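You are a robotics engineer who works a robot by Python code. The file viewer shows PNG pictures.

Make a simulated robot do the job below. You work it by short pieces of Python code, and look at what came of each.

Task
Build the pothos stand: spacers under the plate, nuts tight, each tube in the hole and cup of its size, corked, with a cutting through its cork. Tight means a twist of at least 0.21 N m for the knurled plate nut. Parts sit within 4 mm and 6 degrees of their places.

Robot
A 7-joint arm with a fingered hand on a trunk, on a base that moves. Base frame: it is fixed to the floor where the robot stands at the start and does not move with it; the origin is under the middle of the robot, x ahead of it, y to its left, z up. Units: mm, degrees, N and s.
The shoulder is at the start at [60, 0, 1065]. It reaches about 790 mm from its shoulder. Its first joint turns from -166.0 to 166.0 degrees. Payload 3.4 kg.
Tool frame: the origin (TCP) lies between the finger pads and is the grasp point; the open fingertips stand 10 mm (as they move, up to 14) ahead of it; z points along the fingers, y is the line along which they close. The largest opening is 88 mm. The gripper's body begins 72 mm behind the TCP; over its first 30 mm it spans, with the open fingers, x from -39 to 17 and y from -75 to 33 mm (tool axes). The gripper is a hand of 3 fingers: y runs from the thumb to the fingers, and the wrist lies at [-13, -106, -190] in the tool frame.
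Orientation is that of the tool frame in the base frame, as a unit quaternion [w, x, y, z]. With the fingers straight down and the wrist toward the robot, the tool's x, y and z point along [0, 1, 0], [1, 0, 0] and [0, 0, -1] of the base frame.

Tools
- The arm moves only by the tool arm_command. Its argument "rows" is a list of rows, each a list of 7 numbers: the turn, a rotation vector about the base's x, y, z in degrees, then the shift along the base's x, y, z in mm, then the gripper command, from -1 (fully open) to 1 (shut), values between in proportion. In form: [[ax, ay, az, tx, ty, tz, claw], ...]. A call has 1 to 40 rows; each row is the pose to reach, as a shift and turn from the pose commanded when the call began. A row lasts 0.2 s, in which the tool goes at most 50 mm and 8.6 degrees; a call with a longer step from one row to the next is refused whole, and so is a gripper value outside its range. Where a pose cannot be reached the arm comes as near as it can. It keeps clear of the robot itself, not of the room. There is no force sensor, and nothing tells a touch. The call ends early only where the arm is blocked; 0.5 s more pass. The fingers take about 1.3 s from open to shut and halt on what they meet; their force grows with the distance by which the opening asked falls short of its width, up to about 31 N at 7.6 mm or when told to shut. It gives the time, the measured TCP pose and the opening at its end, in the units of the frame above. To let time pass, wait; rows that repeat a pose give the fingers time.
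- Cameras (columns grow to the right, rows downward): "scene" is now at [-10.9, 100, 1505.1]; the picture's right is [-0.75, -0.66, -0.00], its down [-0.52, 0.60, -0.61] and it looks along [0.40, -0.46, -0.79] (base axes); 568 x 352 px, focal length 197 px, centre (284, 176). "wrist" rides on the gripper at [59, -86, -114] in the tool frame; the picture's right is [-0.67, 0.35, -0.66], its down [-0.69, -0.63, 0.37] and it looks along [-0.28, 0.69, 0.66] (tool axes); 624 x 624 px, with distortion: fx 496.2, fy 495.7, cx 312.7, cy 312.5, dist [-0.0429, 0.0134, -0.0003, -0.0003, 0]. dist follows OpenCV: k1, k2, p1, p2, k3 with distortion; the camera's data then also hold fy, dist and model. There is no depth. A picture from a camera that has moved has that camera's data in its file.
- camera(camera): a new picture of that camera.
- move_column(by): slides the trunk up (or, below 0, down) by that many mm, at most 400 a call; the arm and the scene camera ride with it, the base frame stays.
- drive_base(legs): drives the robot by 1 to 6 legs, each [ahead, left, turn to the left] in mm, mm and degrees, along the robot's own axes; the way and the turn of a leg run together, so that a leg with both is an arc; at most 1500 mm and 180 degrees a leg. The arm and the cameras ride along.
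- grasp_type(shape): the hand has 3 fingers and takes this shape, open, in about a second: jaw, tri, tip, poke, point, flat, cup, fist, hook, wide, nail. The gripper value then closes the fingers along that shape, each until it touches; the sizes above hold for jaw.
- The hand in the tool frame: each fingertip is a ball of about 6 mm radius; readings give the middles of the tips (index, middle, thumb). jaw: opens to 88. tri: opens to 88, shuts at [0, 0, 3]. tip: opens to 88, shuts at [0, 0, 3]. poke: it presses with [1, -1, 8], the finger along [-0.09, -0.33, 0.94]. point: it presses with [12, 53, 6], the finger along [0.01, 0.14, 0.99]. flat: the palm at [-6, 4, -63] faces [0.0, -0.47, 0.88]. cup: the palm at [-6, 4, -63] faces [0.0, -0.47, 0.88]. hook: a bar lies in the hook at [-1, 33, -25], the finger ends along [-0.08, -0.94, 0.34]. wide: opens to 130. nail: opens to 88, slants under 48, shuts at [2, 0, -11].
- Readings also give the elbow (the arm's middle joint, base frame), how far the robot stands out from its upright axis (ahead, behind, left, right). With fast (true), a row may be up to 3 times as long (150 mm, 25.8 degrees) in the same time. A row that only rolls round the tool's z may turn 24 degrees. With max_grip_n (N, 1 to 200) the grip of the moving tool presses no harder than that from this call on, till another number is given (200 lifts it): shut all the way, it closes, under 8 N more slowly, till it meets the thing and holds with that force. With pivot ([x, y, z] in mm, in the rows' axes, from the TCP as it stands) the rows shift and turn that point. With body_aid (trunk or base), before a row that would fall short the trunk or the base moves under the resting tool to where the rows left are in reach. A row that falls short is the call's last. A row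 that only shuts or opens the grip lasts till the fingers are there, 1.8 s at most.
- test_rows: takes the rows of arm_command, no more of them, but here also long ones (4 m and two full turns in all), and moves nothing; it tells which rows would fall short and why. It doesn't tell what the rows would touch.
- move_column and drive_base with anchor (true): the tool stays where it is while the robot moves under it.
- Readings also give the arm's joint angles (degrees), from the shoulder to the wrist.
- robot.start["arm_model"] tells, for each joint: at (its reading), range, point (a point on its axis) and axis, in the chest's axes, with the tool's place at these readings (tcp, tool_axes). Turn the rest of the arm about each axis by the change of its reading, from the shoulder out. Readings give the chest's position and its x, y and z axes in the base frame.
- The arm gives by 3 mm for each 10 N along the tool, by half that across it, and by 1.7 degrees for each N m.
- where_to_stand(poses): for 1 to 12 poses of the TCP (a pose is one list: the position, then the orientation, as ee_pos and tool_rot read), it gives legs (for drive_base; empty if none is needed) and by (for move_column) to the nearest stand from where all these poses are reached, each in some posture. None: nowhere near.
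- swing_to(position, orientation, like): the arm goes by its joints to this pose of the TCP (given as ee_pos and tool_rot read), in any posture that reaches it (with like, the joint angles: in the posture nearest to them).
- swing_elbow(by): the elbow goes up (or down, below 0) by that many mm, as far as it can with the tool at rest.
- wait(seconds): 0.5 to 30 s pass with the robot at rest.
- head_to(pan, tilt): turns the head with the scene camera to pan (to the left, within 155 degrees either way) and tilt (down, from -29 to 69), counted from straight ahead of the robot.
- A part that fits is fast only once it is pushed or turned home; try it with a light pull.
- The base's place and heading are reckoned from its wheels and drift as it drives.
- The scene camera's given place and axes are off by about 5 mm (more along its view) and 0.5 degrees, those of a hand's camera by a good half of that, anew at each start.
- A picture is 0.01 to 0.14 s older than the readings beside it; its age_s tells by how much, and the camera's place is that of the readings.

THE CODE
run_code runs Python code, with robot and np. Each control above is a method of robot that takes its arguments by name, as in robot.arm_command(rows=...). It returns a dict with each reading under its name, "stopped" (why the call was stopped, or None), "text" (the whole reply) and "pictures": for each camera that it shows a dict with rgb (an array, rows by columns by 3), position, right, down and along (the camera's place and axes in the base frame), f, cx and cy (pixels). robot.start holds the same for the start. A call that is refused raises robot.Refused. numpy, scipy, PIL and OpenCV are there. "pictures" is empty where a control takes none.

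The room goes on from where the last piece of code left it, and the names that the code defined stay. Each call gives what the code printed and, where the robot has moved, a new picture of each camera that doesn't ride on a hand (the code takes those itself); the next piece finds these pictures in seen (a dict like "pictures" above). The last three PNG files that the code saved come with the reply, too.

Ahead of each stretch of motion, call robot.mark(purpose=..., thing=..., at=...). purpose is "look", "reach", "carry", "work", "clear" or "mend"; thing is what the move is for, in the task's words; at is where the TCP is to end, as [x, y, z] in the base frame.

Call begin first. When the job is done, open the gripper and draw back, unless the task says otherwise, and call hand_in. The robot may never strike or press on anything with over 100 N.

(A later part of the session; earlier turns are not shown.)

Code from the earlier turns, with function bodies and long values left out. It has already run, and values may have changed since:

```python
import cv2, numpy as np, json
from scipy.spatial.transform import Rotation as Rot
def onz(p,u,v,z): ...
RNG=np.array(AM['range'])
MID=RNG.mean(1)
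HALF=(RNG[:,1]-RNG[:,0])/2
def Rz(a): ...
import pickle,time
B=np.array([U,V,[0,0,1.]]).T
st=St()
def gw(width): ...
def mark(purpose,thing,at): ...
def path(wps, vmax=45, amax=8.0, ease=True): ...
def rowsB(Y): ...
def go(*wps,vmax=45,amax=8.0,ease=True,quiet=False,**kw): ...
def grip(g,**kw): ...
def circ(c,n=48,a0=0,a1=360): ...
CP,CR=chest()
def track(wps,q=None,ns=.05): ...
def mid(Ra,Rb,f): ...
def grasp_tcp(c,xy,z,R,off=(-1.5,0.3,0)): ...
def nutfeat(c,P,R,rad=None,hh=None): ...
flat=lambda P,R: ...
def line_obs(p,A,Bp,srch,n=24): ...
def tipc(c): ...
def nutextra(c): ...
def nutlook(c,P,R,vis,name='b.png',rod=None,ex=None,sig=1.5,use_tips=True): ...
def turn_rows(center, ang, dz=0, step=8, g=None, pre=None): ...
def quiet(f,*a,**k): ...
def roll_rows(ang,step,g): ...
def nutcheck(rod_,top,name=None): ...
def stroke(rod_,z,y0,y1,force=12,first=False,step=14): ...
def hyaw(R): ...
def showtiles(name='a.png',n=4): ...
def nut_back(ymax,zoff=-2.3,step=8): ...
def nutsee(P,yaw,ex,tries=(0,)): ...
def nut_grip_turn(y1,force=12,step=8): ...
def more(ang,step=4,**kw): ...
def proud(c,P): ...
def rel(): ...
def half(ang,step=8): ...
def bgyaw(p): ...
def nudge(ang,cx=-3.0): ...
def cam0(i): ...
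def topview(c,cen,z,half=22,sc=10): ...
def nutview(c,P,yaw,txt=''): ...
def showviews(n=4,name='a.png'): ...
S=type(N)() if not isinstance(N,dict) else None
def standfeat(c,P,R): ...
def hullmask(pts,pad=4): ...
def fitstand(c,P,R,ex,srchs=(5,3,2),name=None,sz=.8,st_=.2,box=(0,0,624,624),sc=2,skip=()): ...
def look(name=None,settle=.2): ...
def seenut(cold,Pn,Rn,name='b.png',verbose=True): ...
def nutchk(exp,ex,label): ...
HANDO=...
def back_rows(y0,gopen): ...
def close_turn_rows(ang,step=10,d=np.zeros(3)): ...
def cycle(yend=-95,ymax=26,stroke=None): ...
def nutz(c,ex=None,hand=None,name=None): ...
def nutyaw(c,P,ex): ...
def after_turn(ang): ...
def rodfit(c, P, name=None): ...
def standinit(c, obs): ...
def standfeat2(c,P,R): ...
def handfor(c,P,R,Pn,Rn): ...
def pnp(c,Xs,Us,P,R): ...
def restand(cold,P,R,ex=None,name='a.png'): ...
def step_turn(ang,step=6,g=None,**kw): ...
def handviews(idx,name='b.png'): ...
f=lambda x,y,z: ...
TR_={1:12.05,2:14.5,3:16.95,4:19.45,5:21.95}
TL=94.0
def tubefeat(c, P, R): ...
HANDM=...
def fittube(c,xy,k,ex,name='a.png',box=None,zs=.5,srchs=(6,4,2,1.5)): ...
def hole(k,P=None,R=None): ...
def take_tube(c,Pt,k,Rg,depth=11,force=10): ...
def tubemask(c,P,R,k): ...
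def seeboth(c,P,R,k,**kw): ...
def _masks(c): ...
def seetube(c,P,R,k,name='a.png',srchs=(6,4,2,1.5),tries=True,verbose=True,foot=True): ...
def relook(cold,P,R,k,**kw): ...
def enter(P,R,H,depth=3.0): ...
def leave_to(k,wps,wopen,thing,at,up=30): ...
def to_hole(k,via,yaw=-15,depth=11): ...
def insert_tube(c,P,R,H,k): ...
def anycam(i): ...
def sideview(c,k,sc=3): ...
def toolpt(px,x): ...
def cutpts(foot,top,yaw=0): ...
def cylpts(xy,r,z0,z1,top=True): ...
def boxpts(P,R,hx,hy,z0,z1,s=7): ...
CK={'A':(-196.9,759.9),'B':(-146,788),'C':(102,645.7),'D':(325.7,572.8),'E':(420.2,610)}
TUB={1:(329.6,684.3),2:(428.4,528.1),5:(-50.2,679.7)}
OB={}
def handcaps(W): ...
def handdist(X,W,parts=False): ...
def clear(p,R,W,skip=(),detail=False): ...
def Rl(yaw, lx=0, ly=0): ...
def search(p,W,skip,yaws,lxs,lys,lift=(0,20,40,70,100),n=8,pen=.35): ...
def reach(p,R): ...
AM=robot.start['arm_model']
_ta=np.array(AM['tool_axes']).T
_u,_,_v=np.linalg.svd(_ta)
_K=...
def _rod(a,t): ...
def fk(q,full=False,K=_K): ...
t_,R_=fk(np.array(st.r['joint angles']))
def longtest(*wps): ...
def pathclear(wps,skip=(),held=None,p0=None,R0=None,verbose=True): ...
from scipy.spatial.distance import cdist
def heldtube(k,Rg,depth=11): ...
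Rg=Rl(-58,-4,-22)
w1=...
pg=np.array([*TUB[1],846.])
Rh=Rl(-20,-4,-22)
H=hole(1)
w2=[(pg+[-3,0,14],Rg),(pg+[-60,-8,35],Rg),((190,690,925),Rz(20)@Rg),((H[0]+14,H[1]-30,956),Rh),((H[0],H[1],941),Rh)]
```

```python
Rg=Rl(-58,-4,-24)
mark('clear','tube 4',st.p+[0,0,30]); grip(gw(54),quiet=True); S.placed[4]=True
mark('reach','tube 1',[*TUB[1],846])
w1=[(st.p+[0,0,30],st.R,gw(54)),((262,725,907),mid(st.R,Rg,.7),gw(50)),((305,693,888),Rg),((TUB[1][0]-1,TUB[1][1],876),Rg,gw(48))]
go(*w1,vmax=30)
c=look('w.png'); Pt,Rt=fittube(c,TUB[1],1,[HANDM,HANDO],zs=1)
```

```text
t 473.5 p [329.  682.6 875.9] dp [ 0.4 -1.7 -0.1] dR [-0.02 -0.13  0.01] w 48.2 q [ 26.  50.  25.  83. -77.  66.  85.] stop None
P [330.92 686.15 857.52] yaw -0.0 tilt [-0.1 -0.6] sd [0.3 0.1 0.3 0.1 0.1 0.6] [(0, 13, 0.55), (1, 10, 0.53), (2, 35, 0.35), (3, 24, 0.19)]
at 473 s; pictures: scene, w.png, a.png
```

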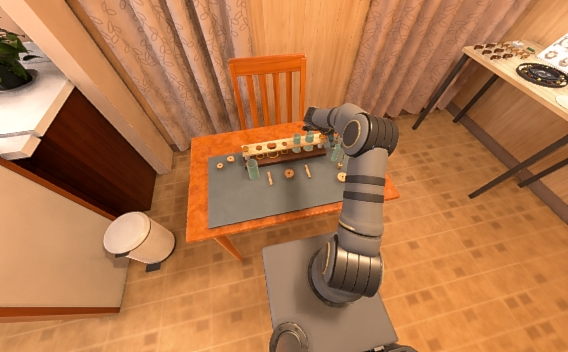

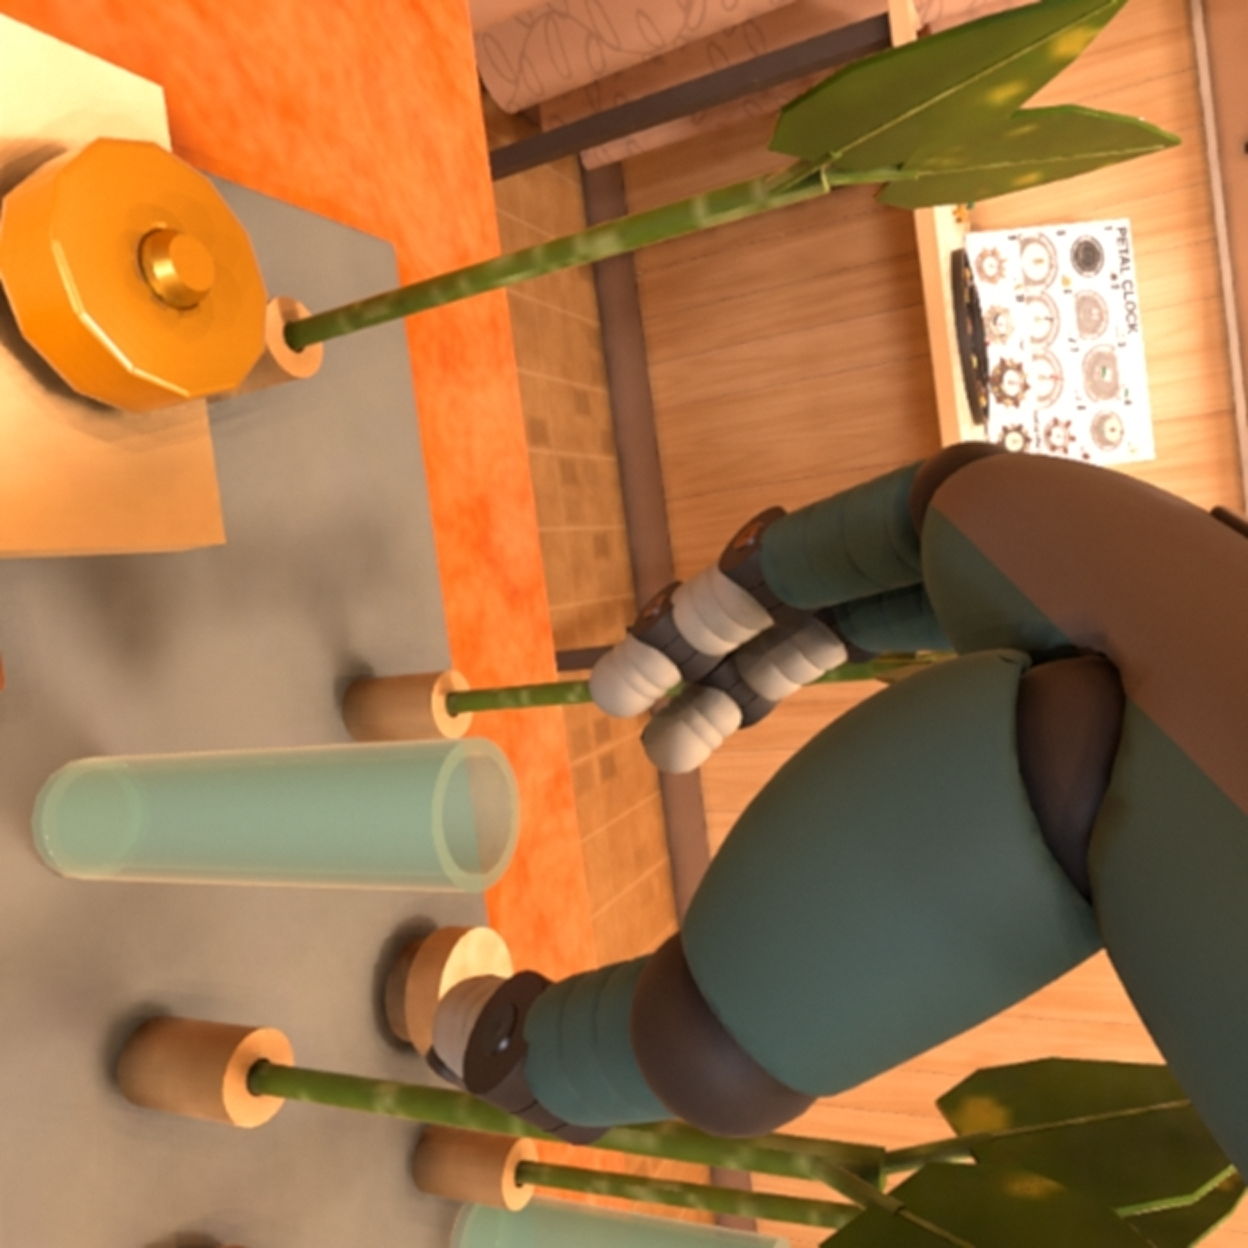

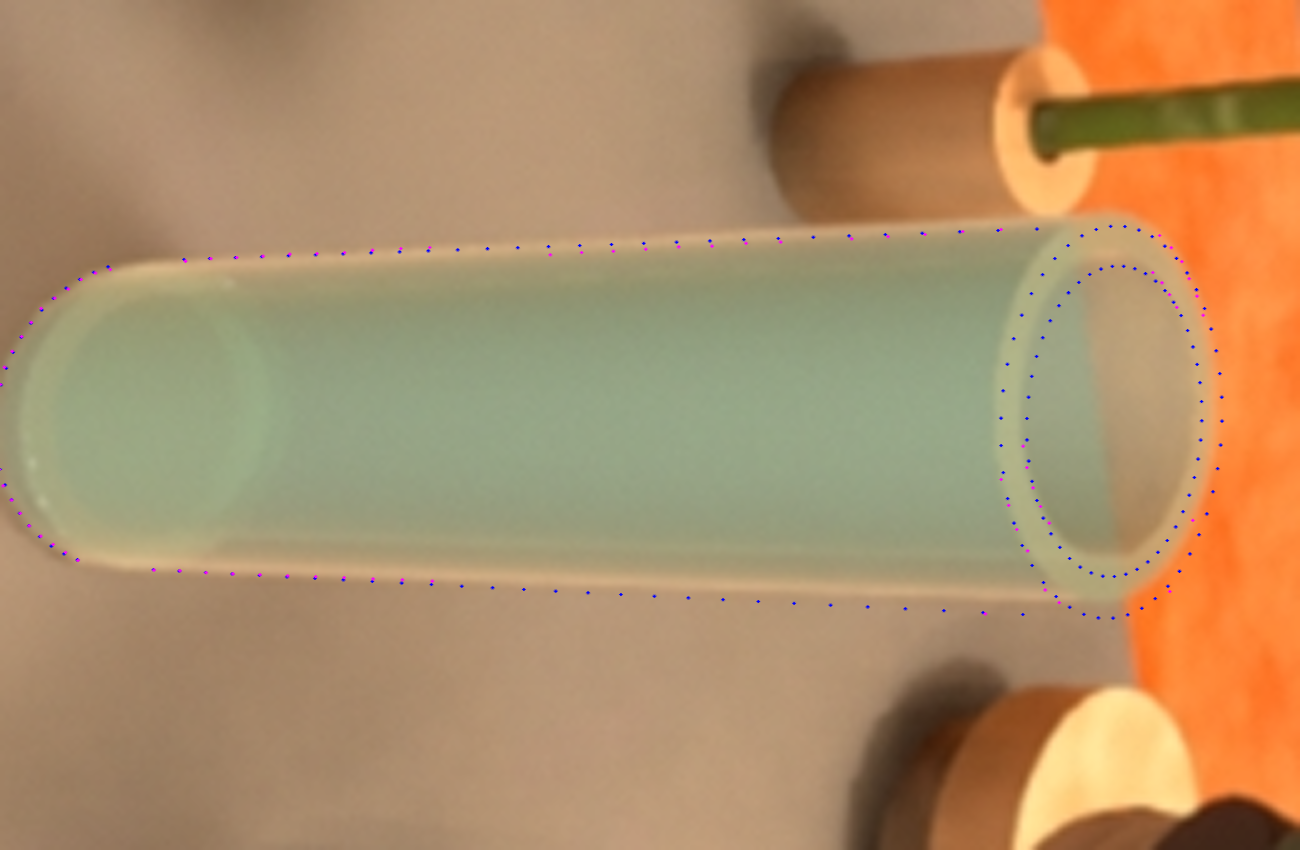

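```python
xy=onz(c,238,407,857.2)[:2]; print(xy)
Pt,Rt=fittube(c,xy,1,[HANDM,HANDO],zs=1,box=(10,340,280,470),srchs=(4,3,2,1.5))
```

```text
[330.35741219 687.10015319]
P [331.53 686.98 856.76] yaw 0.0 tilt [0.  0.1] sd [0.2 0.1 0.1 0.  0.1 0.6] [(0, 44, 0.08), (1, 41, 0.14), (2, 54, 0.17), (3, 24, 0.18)]
at 473 s; pictures: a.png
```

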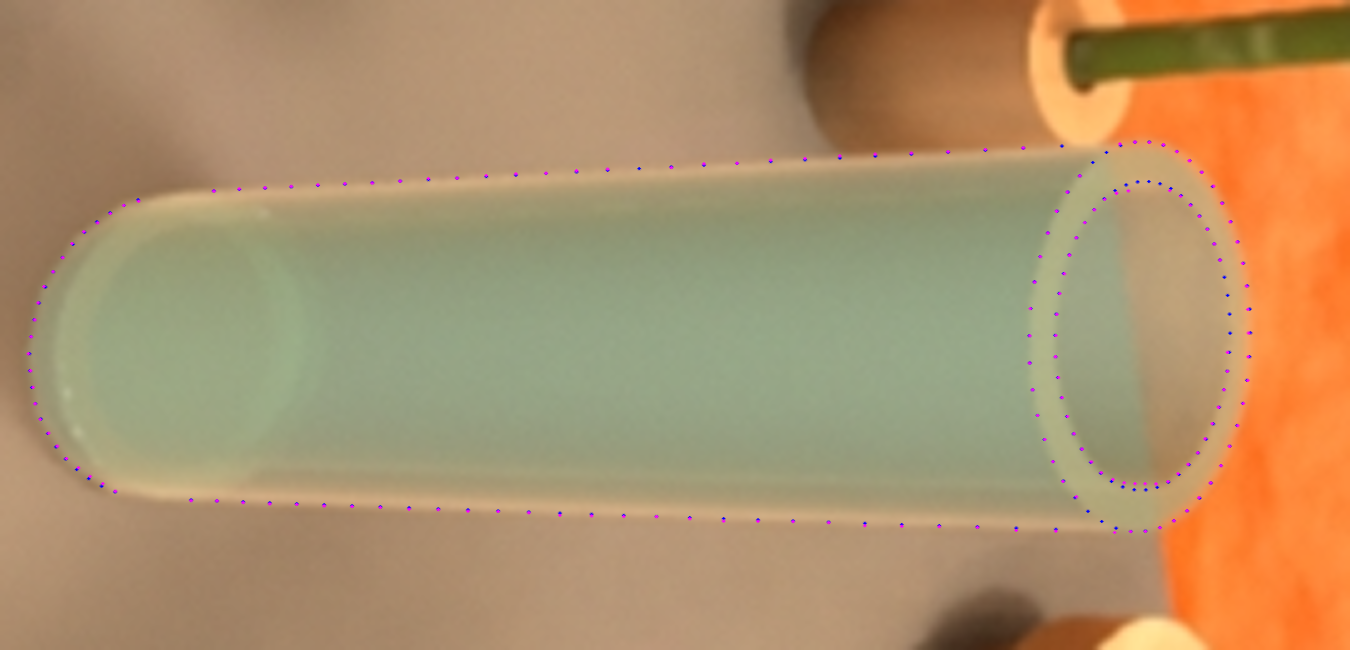

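```python
def take_tube(c,Pt,k,Rg,depth=13.5,force=10,wo=16):
    tg=grasp_tcp(c,Pt[:2],Pt[2]-depth,Rg,off=(-1.2,-0.3,2.5)); mark('reach','tube %d'%k,tg)
    go((tg+[0,0,20],Rg),(tg,Rg,gw(2*TR_[k]+wo)),vmax=15)
    r=grip(gw(2*TR_[k]-11),max_grip_n=force); print(r['fingertips'])
    return 2*TR_[k]-10.8<r['grip_width']<2*TR_[k]-2
def to_hole(k,via,Rg,dyaw,depth=13.5,back=(0,-14)):
    H=hole(k); Rn=Rz(dyaw)@Rg; off=Rn@np.array([-1.6,-.3,2.5]); t=H+[0,0,TL-depth]-off
    mark('carry','tube %d'%k,t-[0,0,57.8])
    go(*via,(t+[back[0],back[1],19],Rn),(t+[0,0,9],Rn),vmax=32)
    c=look('w.png'); print(st.r['fingertips'],st.r['grip_width'])
    P,R,H=seeboth(c,c['t']+off+[0,0,depth],np.eye(3),k); return c,P,R,H
ok=take_tube(c,Pt,1,Rg); print(ok); pg=st.p.copy()
if ok: c,Pt,Rt,H=to_hole(1,[(pg+[-3,0,14],Rg),(pg+[-60,-10,38],Rg),((190,690,928),Rz(20)@Rg)],Rg,45,back=(8,-28))
```

```text
t 475.0 p [330.4 690.1 845.1] dp [0.9 0.6 0.7] dR [-0.04 -0.11  0.12] w 39.4 q [ 24.  55.  23.  80. -79.  64.  87.] stop None
t 476.6 p [330.3 690.1 845.2] dp [0.8 0.6 0.8] dR [-0.04 -0.11  0.12] w 18.7 q [ 24.  55.  23.  80. -79.  64.  87.] stop None
[[4.7, 13.4, 2.2], [-9.9, 14.9, 2.9], [0.4, -15.4, 1.8]]
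True
t 479.7 p [105.  764.7 939.1] dp [-0.4  0.7 -0.4] dR [-0.04 -0.21 -0.18] w 18.3 q [ 12.  44.  37.  84. -83.  57.  66.] stop None
[[4.7, 13.4, 2.2], [-9.9, 14.9, 2.9], [0.4, -15.4, 1.8]] 18.3
P [108.22 764.82 951.63] yaw 0.0 tilt [-2.8  0.6] sd [0.2 0.2 0.1 0.1 0.1 0.6] [(0, 26, 0.14), (1, 26, 0.19), (2, 42, 0.14), (3, 23, 0.2)]
P [106.75 762.96 849.09] yaw -0.7 tilt [ 0.1 -0.1] sd [0.1 0.1 0.2 0.2 0.1 0. ] [(1, 20, 0.17), (4, 1, 0.08), (5, 9, 0.47), (6, 14, 0.09), (7, 30, 0.09), (8, 31, 0.09), (9, 3, 0.07)]
pic 152 rim in hand [-7.47  1.92 -9.62] bottom-hole [6.06 0.88 8.66] axis at plate [6.48 0.79] tilt [-2.9  0.7] dev [-0.3  0.3  1.   0.1 -0.1 -0.1]
at 480 s; pictures: scene, w.png, a.png, b.png
```

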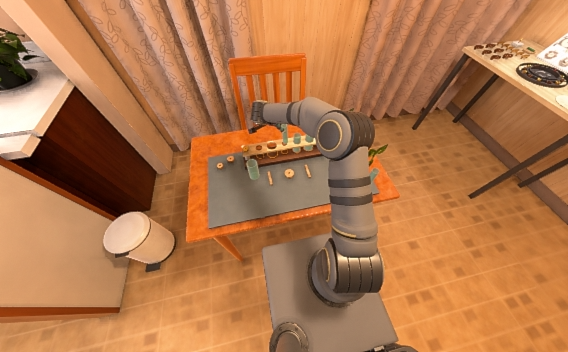

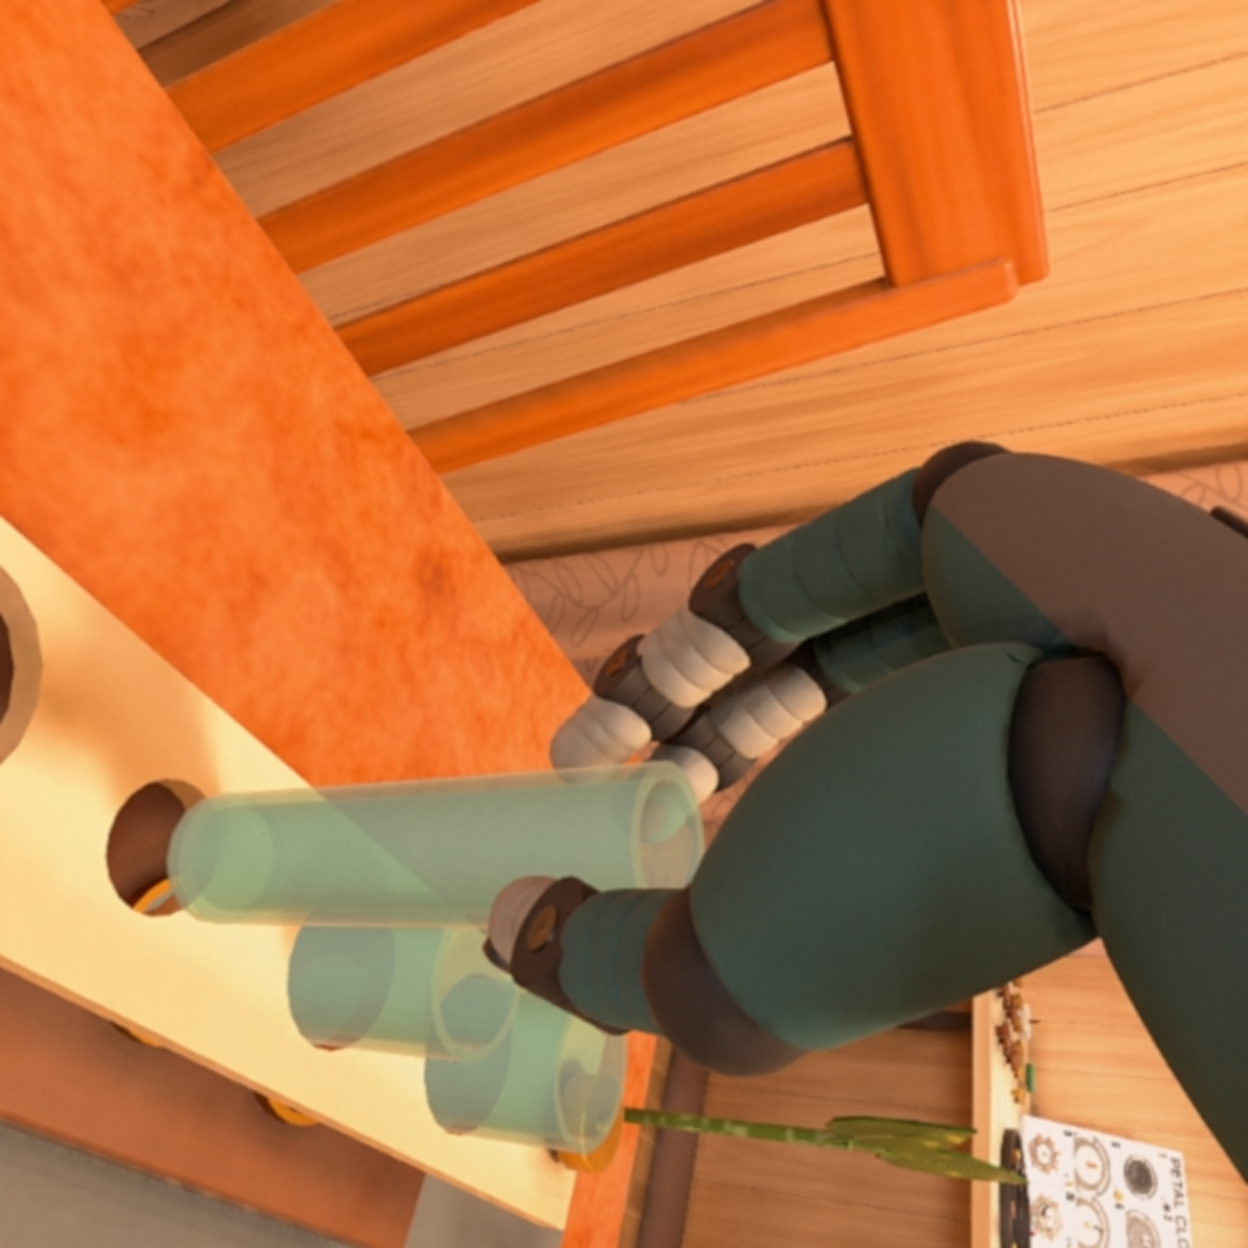

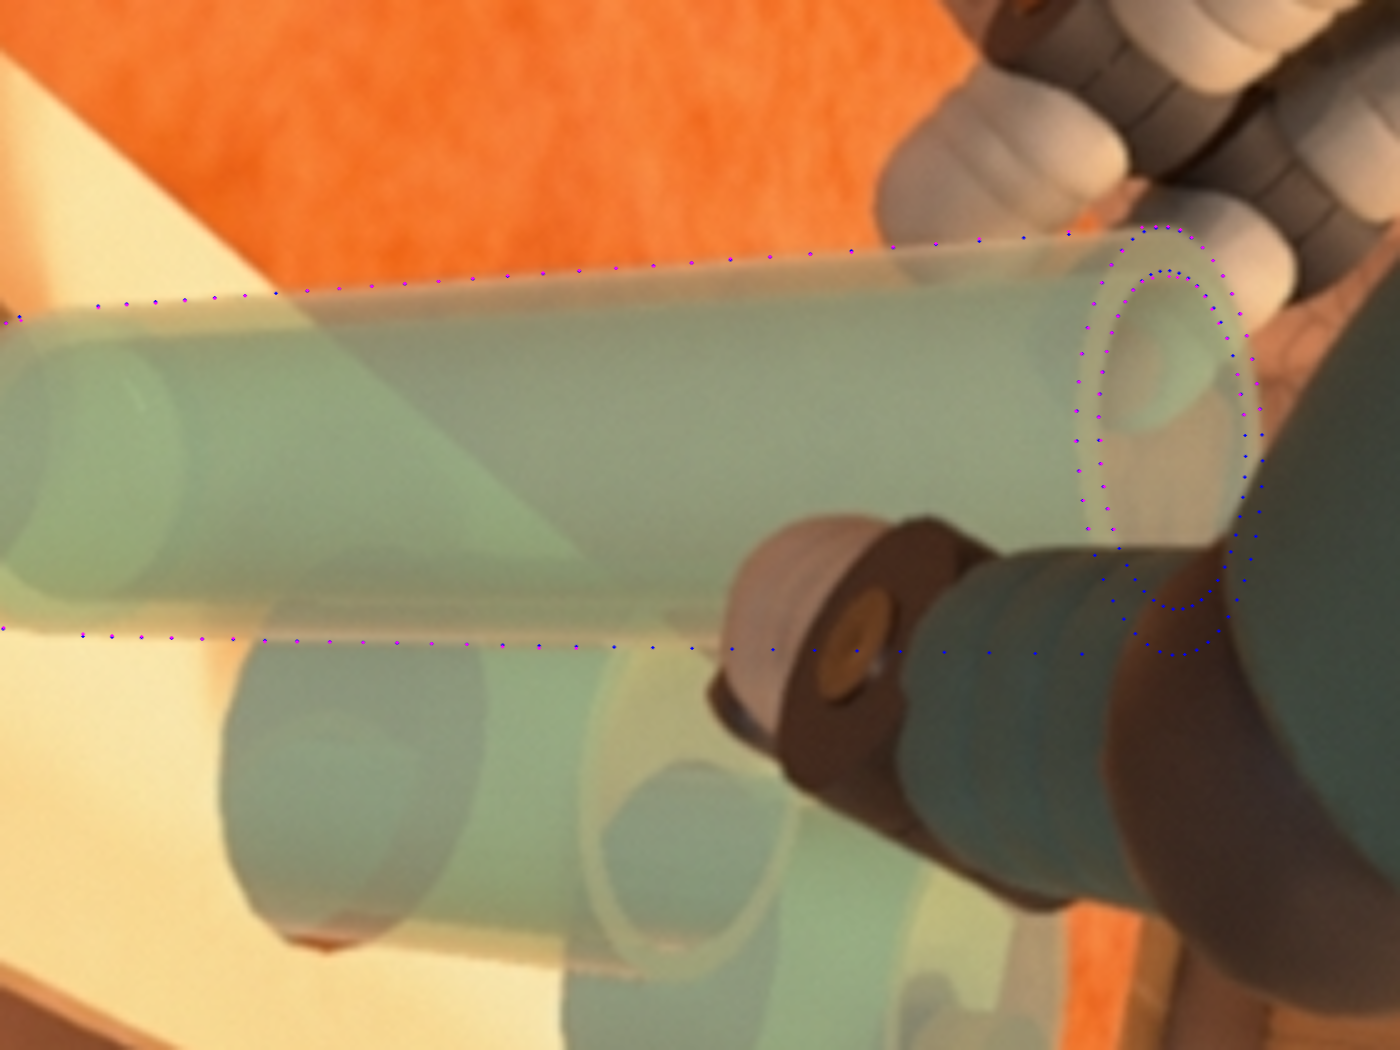

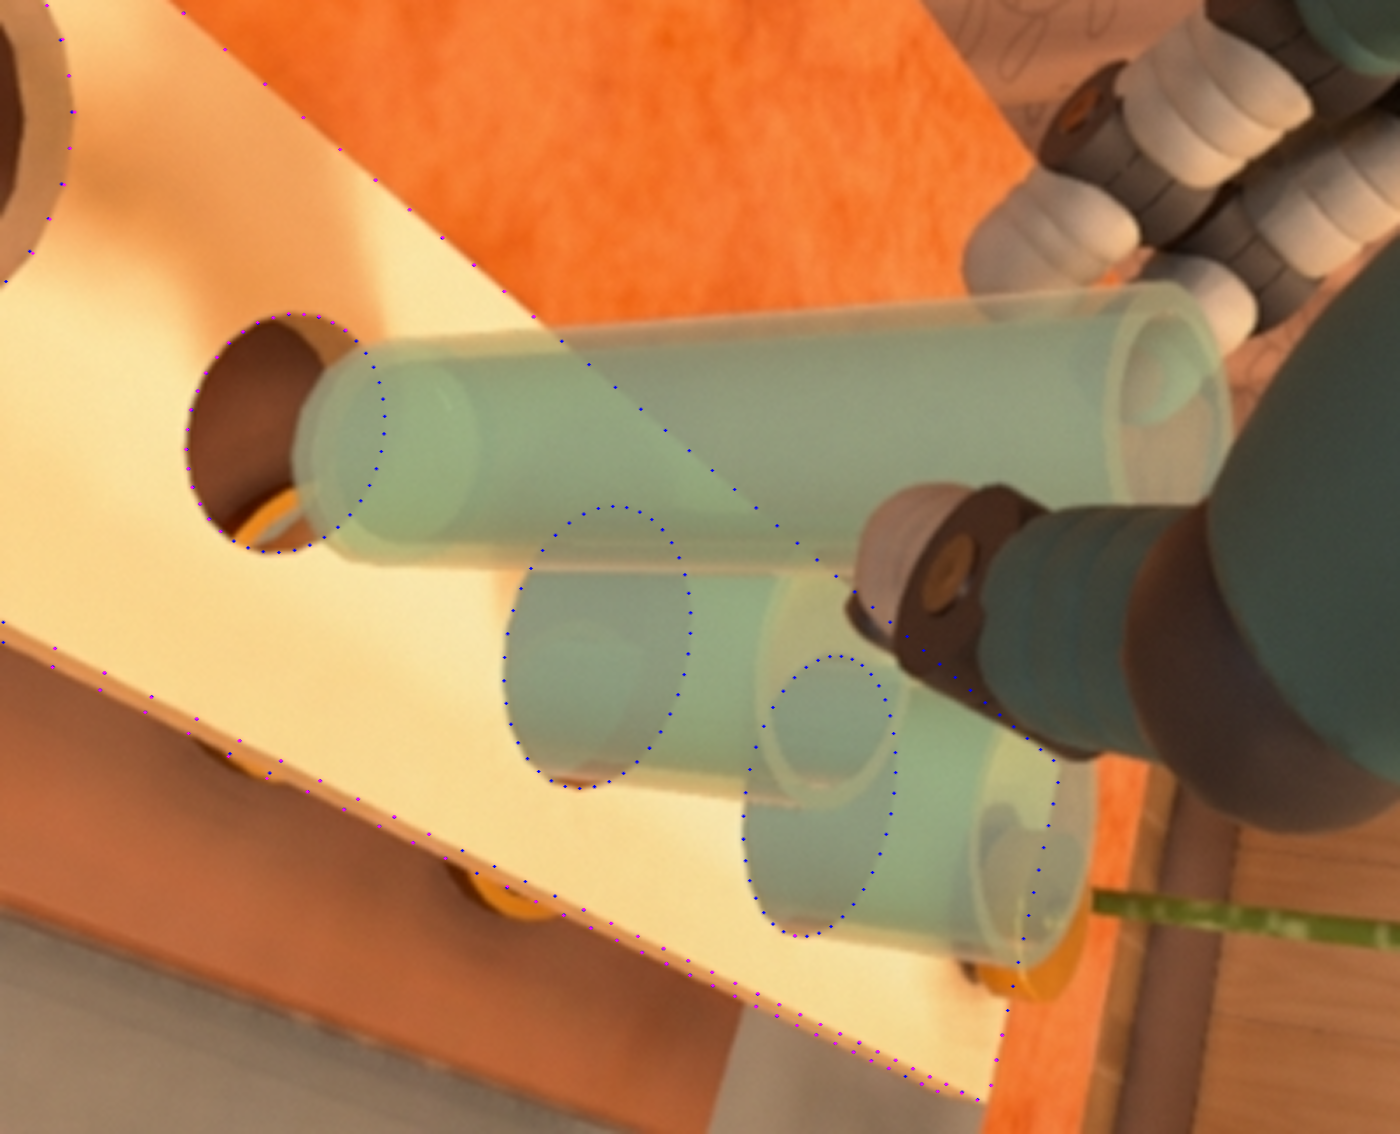

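```python
ok,c,Pt,Rt,H=insert_tube(c,Pt,Rt,H,1); print(ok)
```

```text
P [107.09 763.01 848.2 ] yaw -0.8 tilt [ 0.2 -0.1] sd [0.1 0.1 0.2 0.2 0.1 0. ] [(1, 19, 0.26), (4, 2, 0.03), (5, 15, 0.3), (6, 15, 0.06), (7, 31, 0.06), (8, 31, 0.07), (9, 4, 0.05)]
pic 153 rim in hand [-7.27  2.05 -9.97] bottom-hole [ 1.96 -1.46  3.13] axis at plate [ 2.04 -1.52] tilt [-1.6  1.1] dev [ 0.2  0.   1.   0.2 -0.1 -0.1]
too far off
False
at 481 s; pictures: scene, a.png, b.png
```

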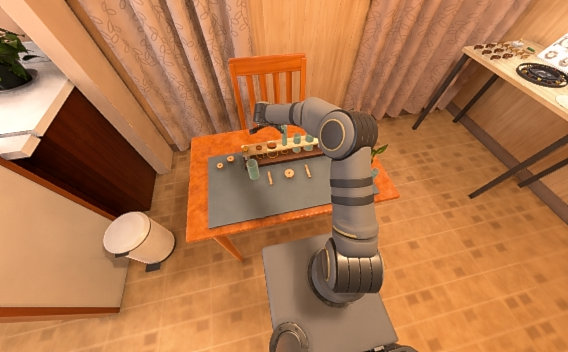

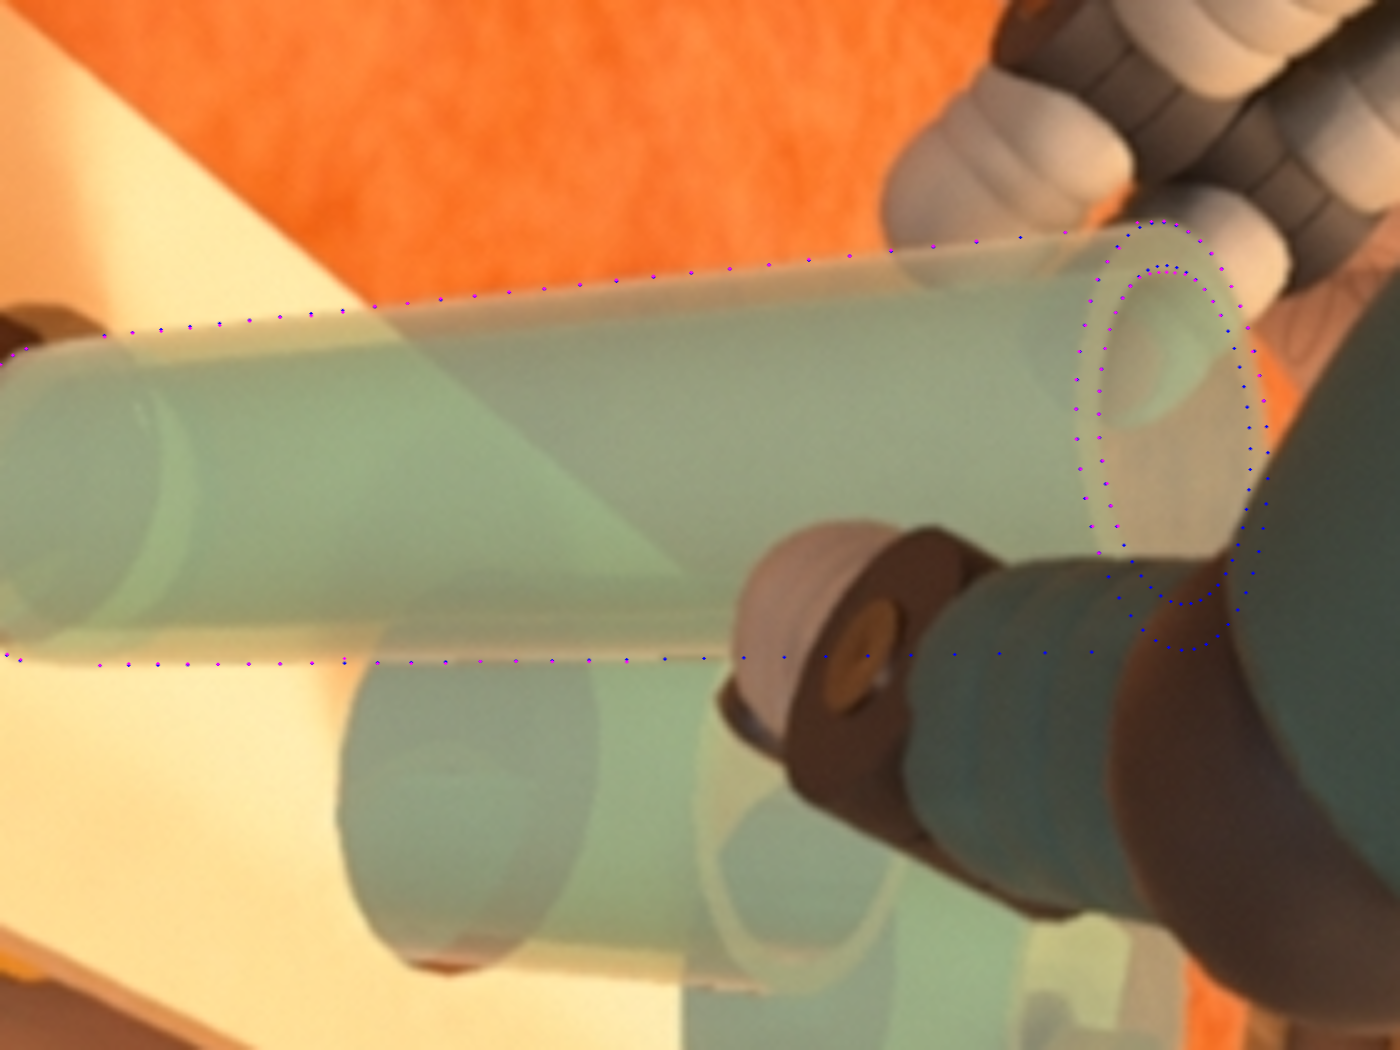

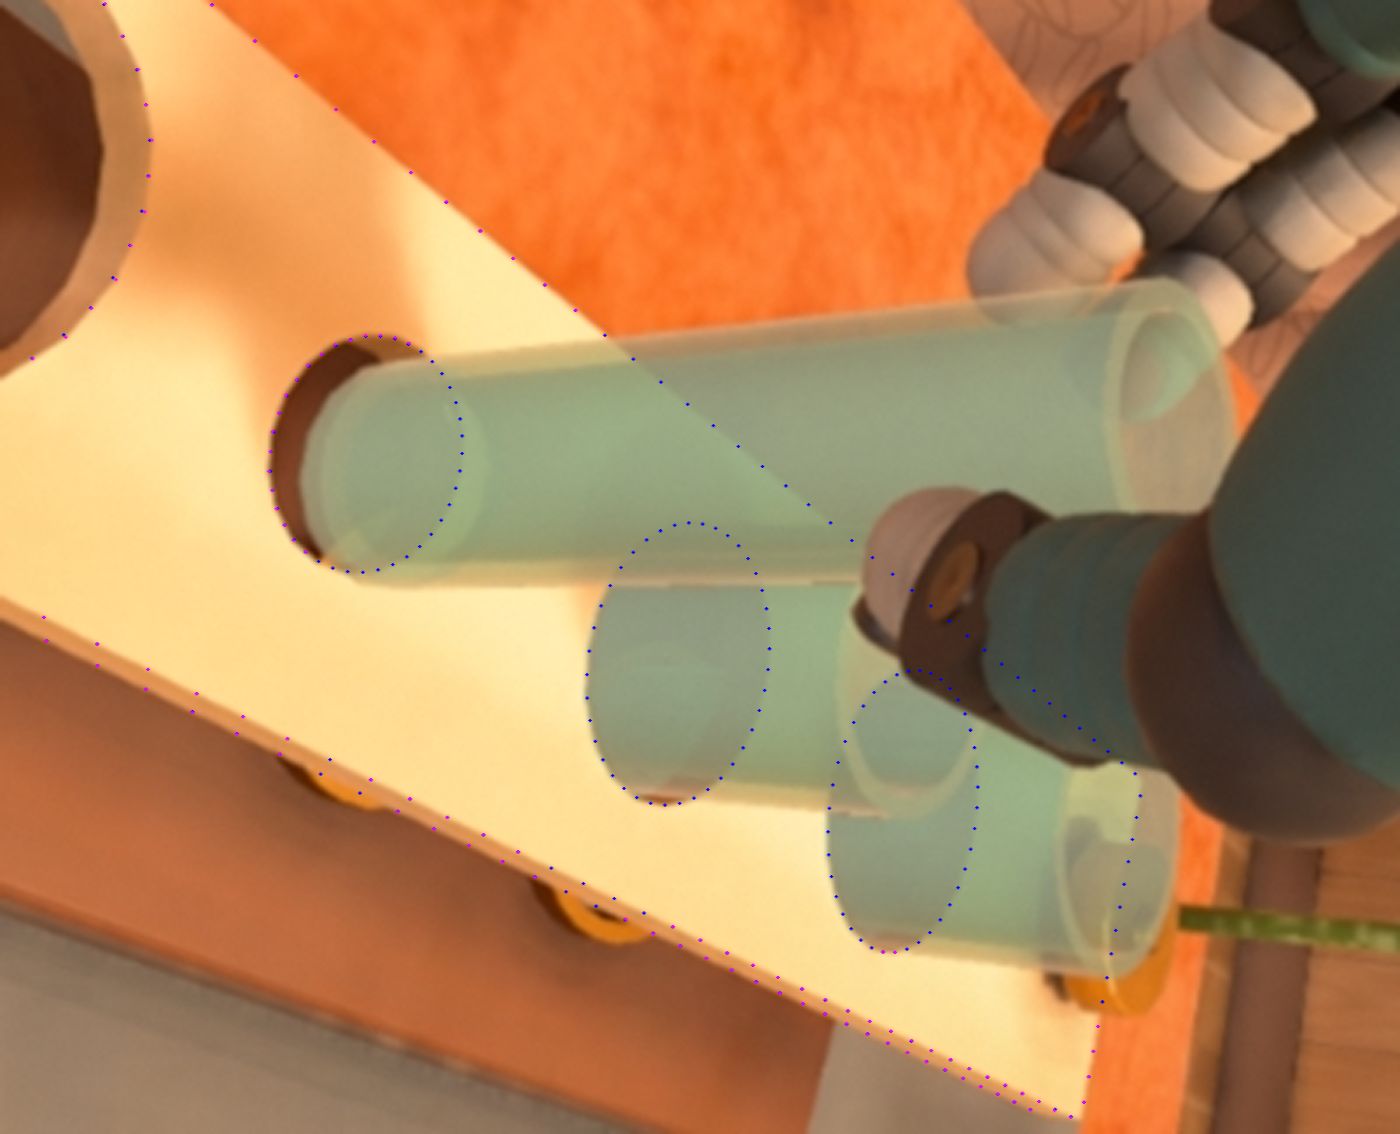

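```python
time.sleep(.5); c,Pt,Rt,H=relook(c,Pt,Rt,1); print(st.r['clock'],robot.camera(camera='scene')['text'][:60])
```

```text
P [106.86 763.17 945.27] yaw -0.0 tilt [-1.3  1. ] sd [0.2 0.2 0.1 0.1 0.1 0.6] [(0, 27, 0.11), (1, 24, 0.16), (2, 44, 0.2), (3, 23, 0.17)]
P [107.09 763.01 848.2 ] yaw -0.8 tilt [ 0.2 -0.1] sd [0.1 0.1 0.2 0.2 0.1 0. ] [(1, 19, 0.25), (4, 2, 0.04), (5, 15, 0.33), (6, 15, 0.05), (7, 31, 0.06), (8, 31, 0.06), (9, 4, 0.04)]
pic 154 rim in hand [-7.29  2.07 -9.94] bottom-hole [ 1.98 -1.45  3.11] axis at plate [ 2.05 -1.5 ] tilt [-1.5  1.1] dev [ 0.2  0.   1.   0.2 -0.1 -0.1]
480.6 taken
at 481 s; pictures: a.png, b.png
```

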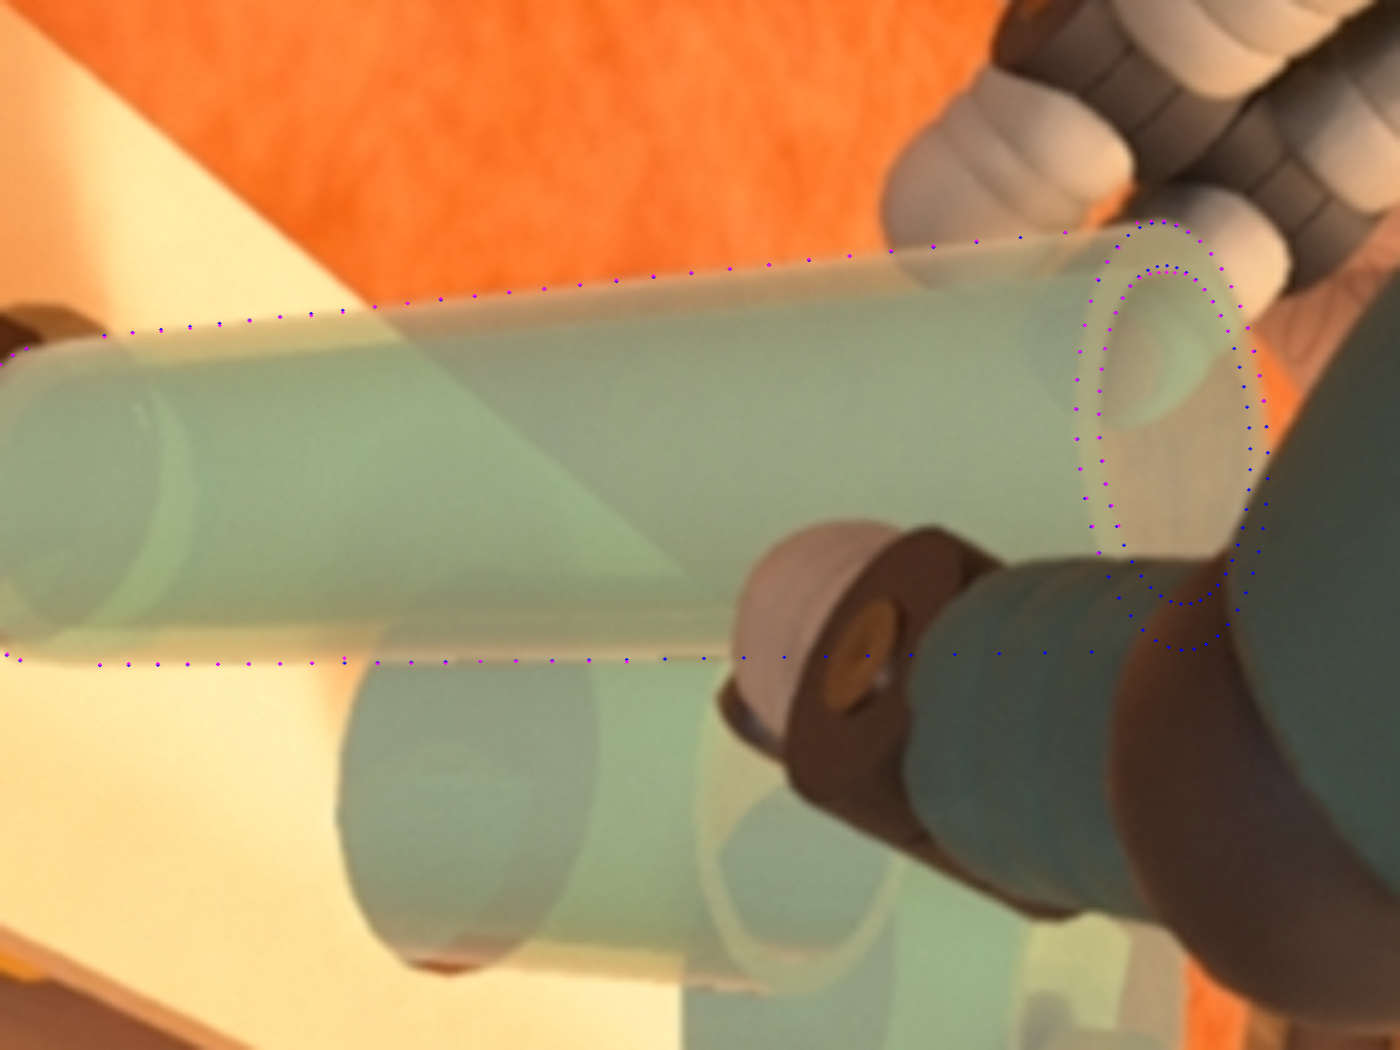

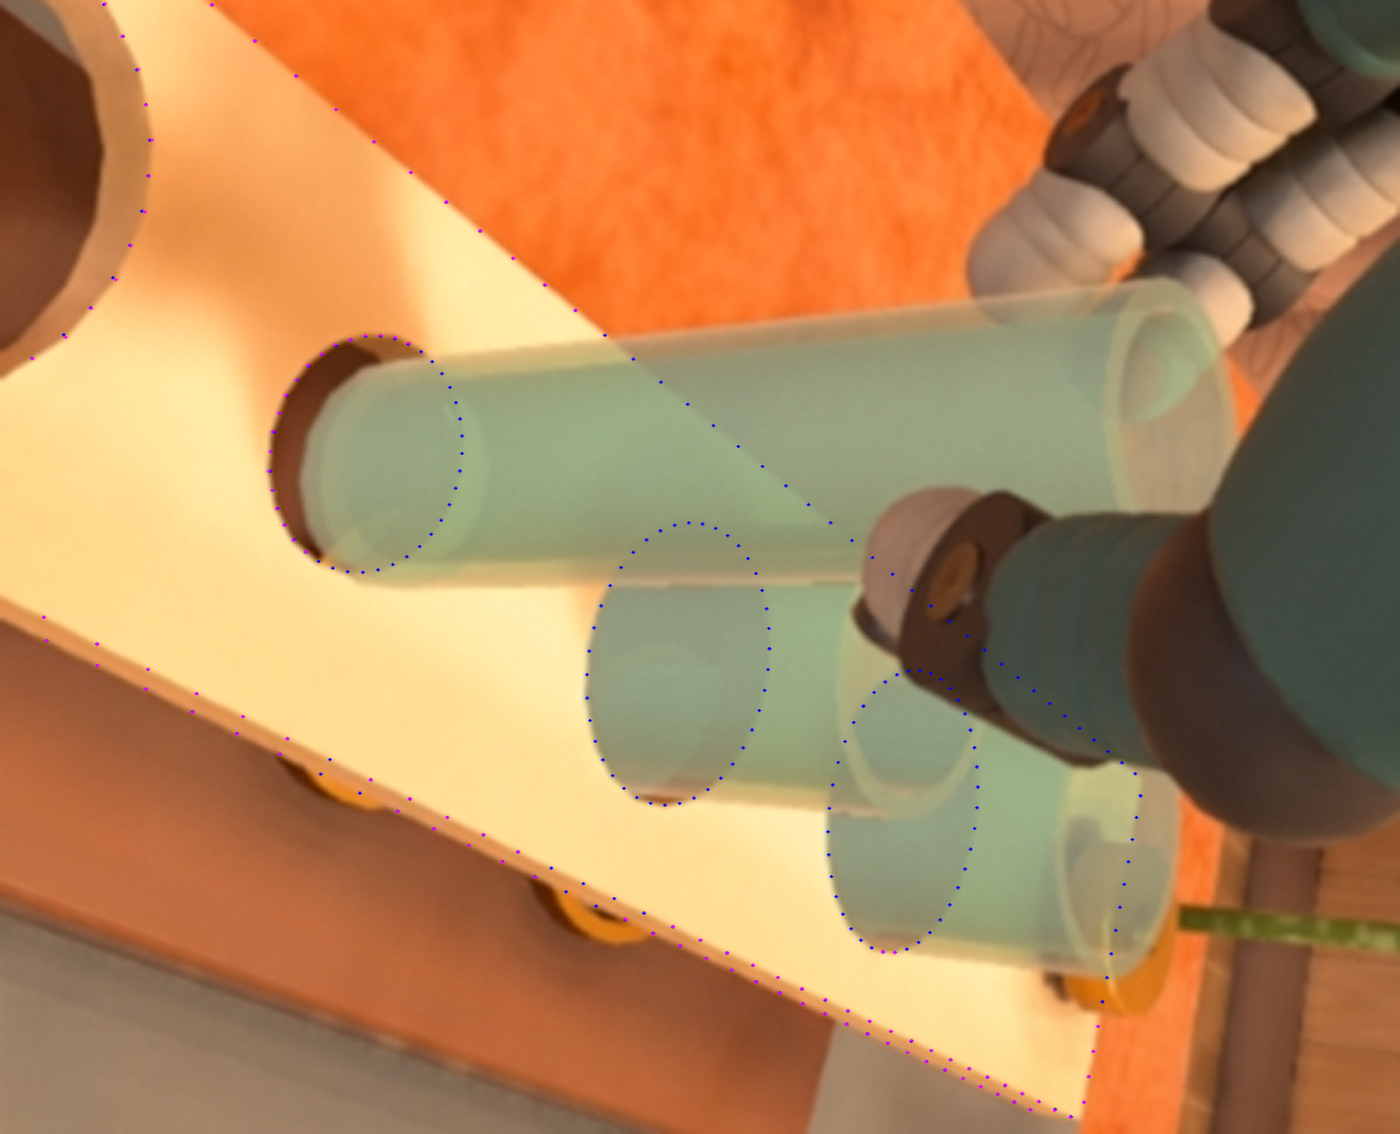

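```python
ok,c,Pt,Rt,H=insert_tube(c,Pt,Rt,H,1); print(ok)
```

```text
P [106.82 763.18 848.87] yaw -0.7 tilt [ 0.3 -0.2] sd [0.1 0.1 0.2 0.2 0.1 0. ] [(1, 17, 0.27), (4, 1, 0.02), (5, 15, 0.3), (6, 15, 0.06), (7, 27, 0.06), (8, 30, 0.09), (9, 3, 0.09)]
pic 155 rim in hand [-7.29  2.15 -9.89] bottom-hole [ 0.08 -0.5   2.36] axis at plate [ 0.09 -0.51] tilt [-0.4  0.4] dev [-0.8  1.1  1.  -0.1 -0.1 -0.1]
t 482.3 p [102.8 762.3 927.5] dp [-0.5 -0.4  0.2] dR [-0.19 -0.35 -0.21] w 18.9 q [ 13.  43.  37.  87. -84.  52.  70.] stop None
P [107.02 763.48 848.82] yaw -0.7 tilt [ 0.2 -0. ] sd [0.1 0.1 0.2 0.2 0.1 0. ] [(5, 17, 0.3), (6, 15, 0.08), (7, 27, 0.05), (8, 31, 0.06), (9, 3, 0.08)]
pic 156 rim in hand [-7.23  2.06 -9.94] bottom-hole [ 0.1  -0.19 -3.06] axis at plate [ 0.07 -0.2 ] tilt [-0.6 -0. ] dev [-0.6  1.   1.1 -0.  -0.2 -0. ]
t 484.5 p [102.7 762.7 873.5] dp [-0.5 -0.1  1.5] dR [-0.03 -0.34 -0.19] w 18.8 q [ 11.  50.  34.  88. -91.  50.  78.] stop None
P [107.2  763.06 848.52] yaw -0.8 tilt [0.2 0.1] sd [0.1 0.1 0.1 0.1 0.1 0. ] [(4, 3, 0.16), (5, 37, 0.39), (6, 21, 0.07), (7, 20, 0.04), (8, 25, 0.05), (9, 2, 0.11)]
pic 157 rim in hand [-7.52  2.95 -9.04] bottom-hole [  4.25   3.18 -58.21] axis at plate [1.78 1.91] tilt [-2.6 -1.3] dev [ 0.2  0.9  1.  -0.  -0.1 -0.1]
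rim over plate 35.68
True
at 485 s; pictures: scene, a.png, b.png
```

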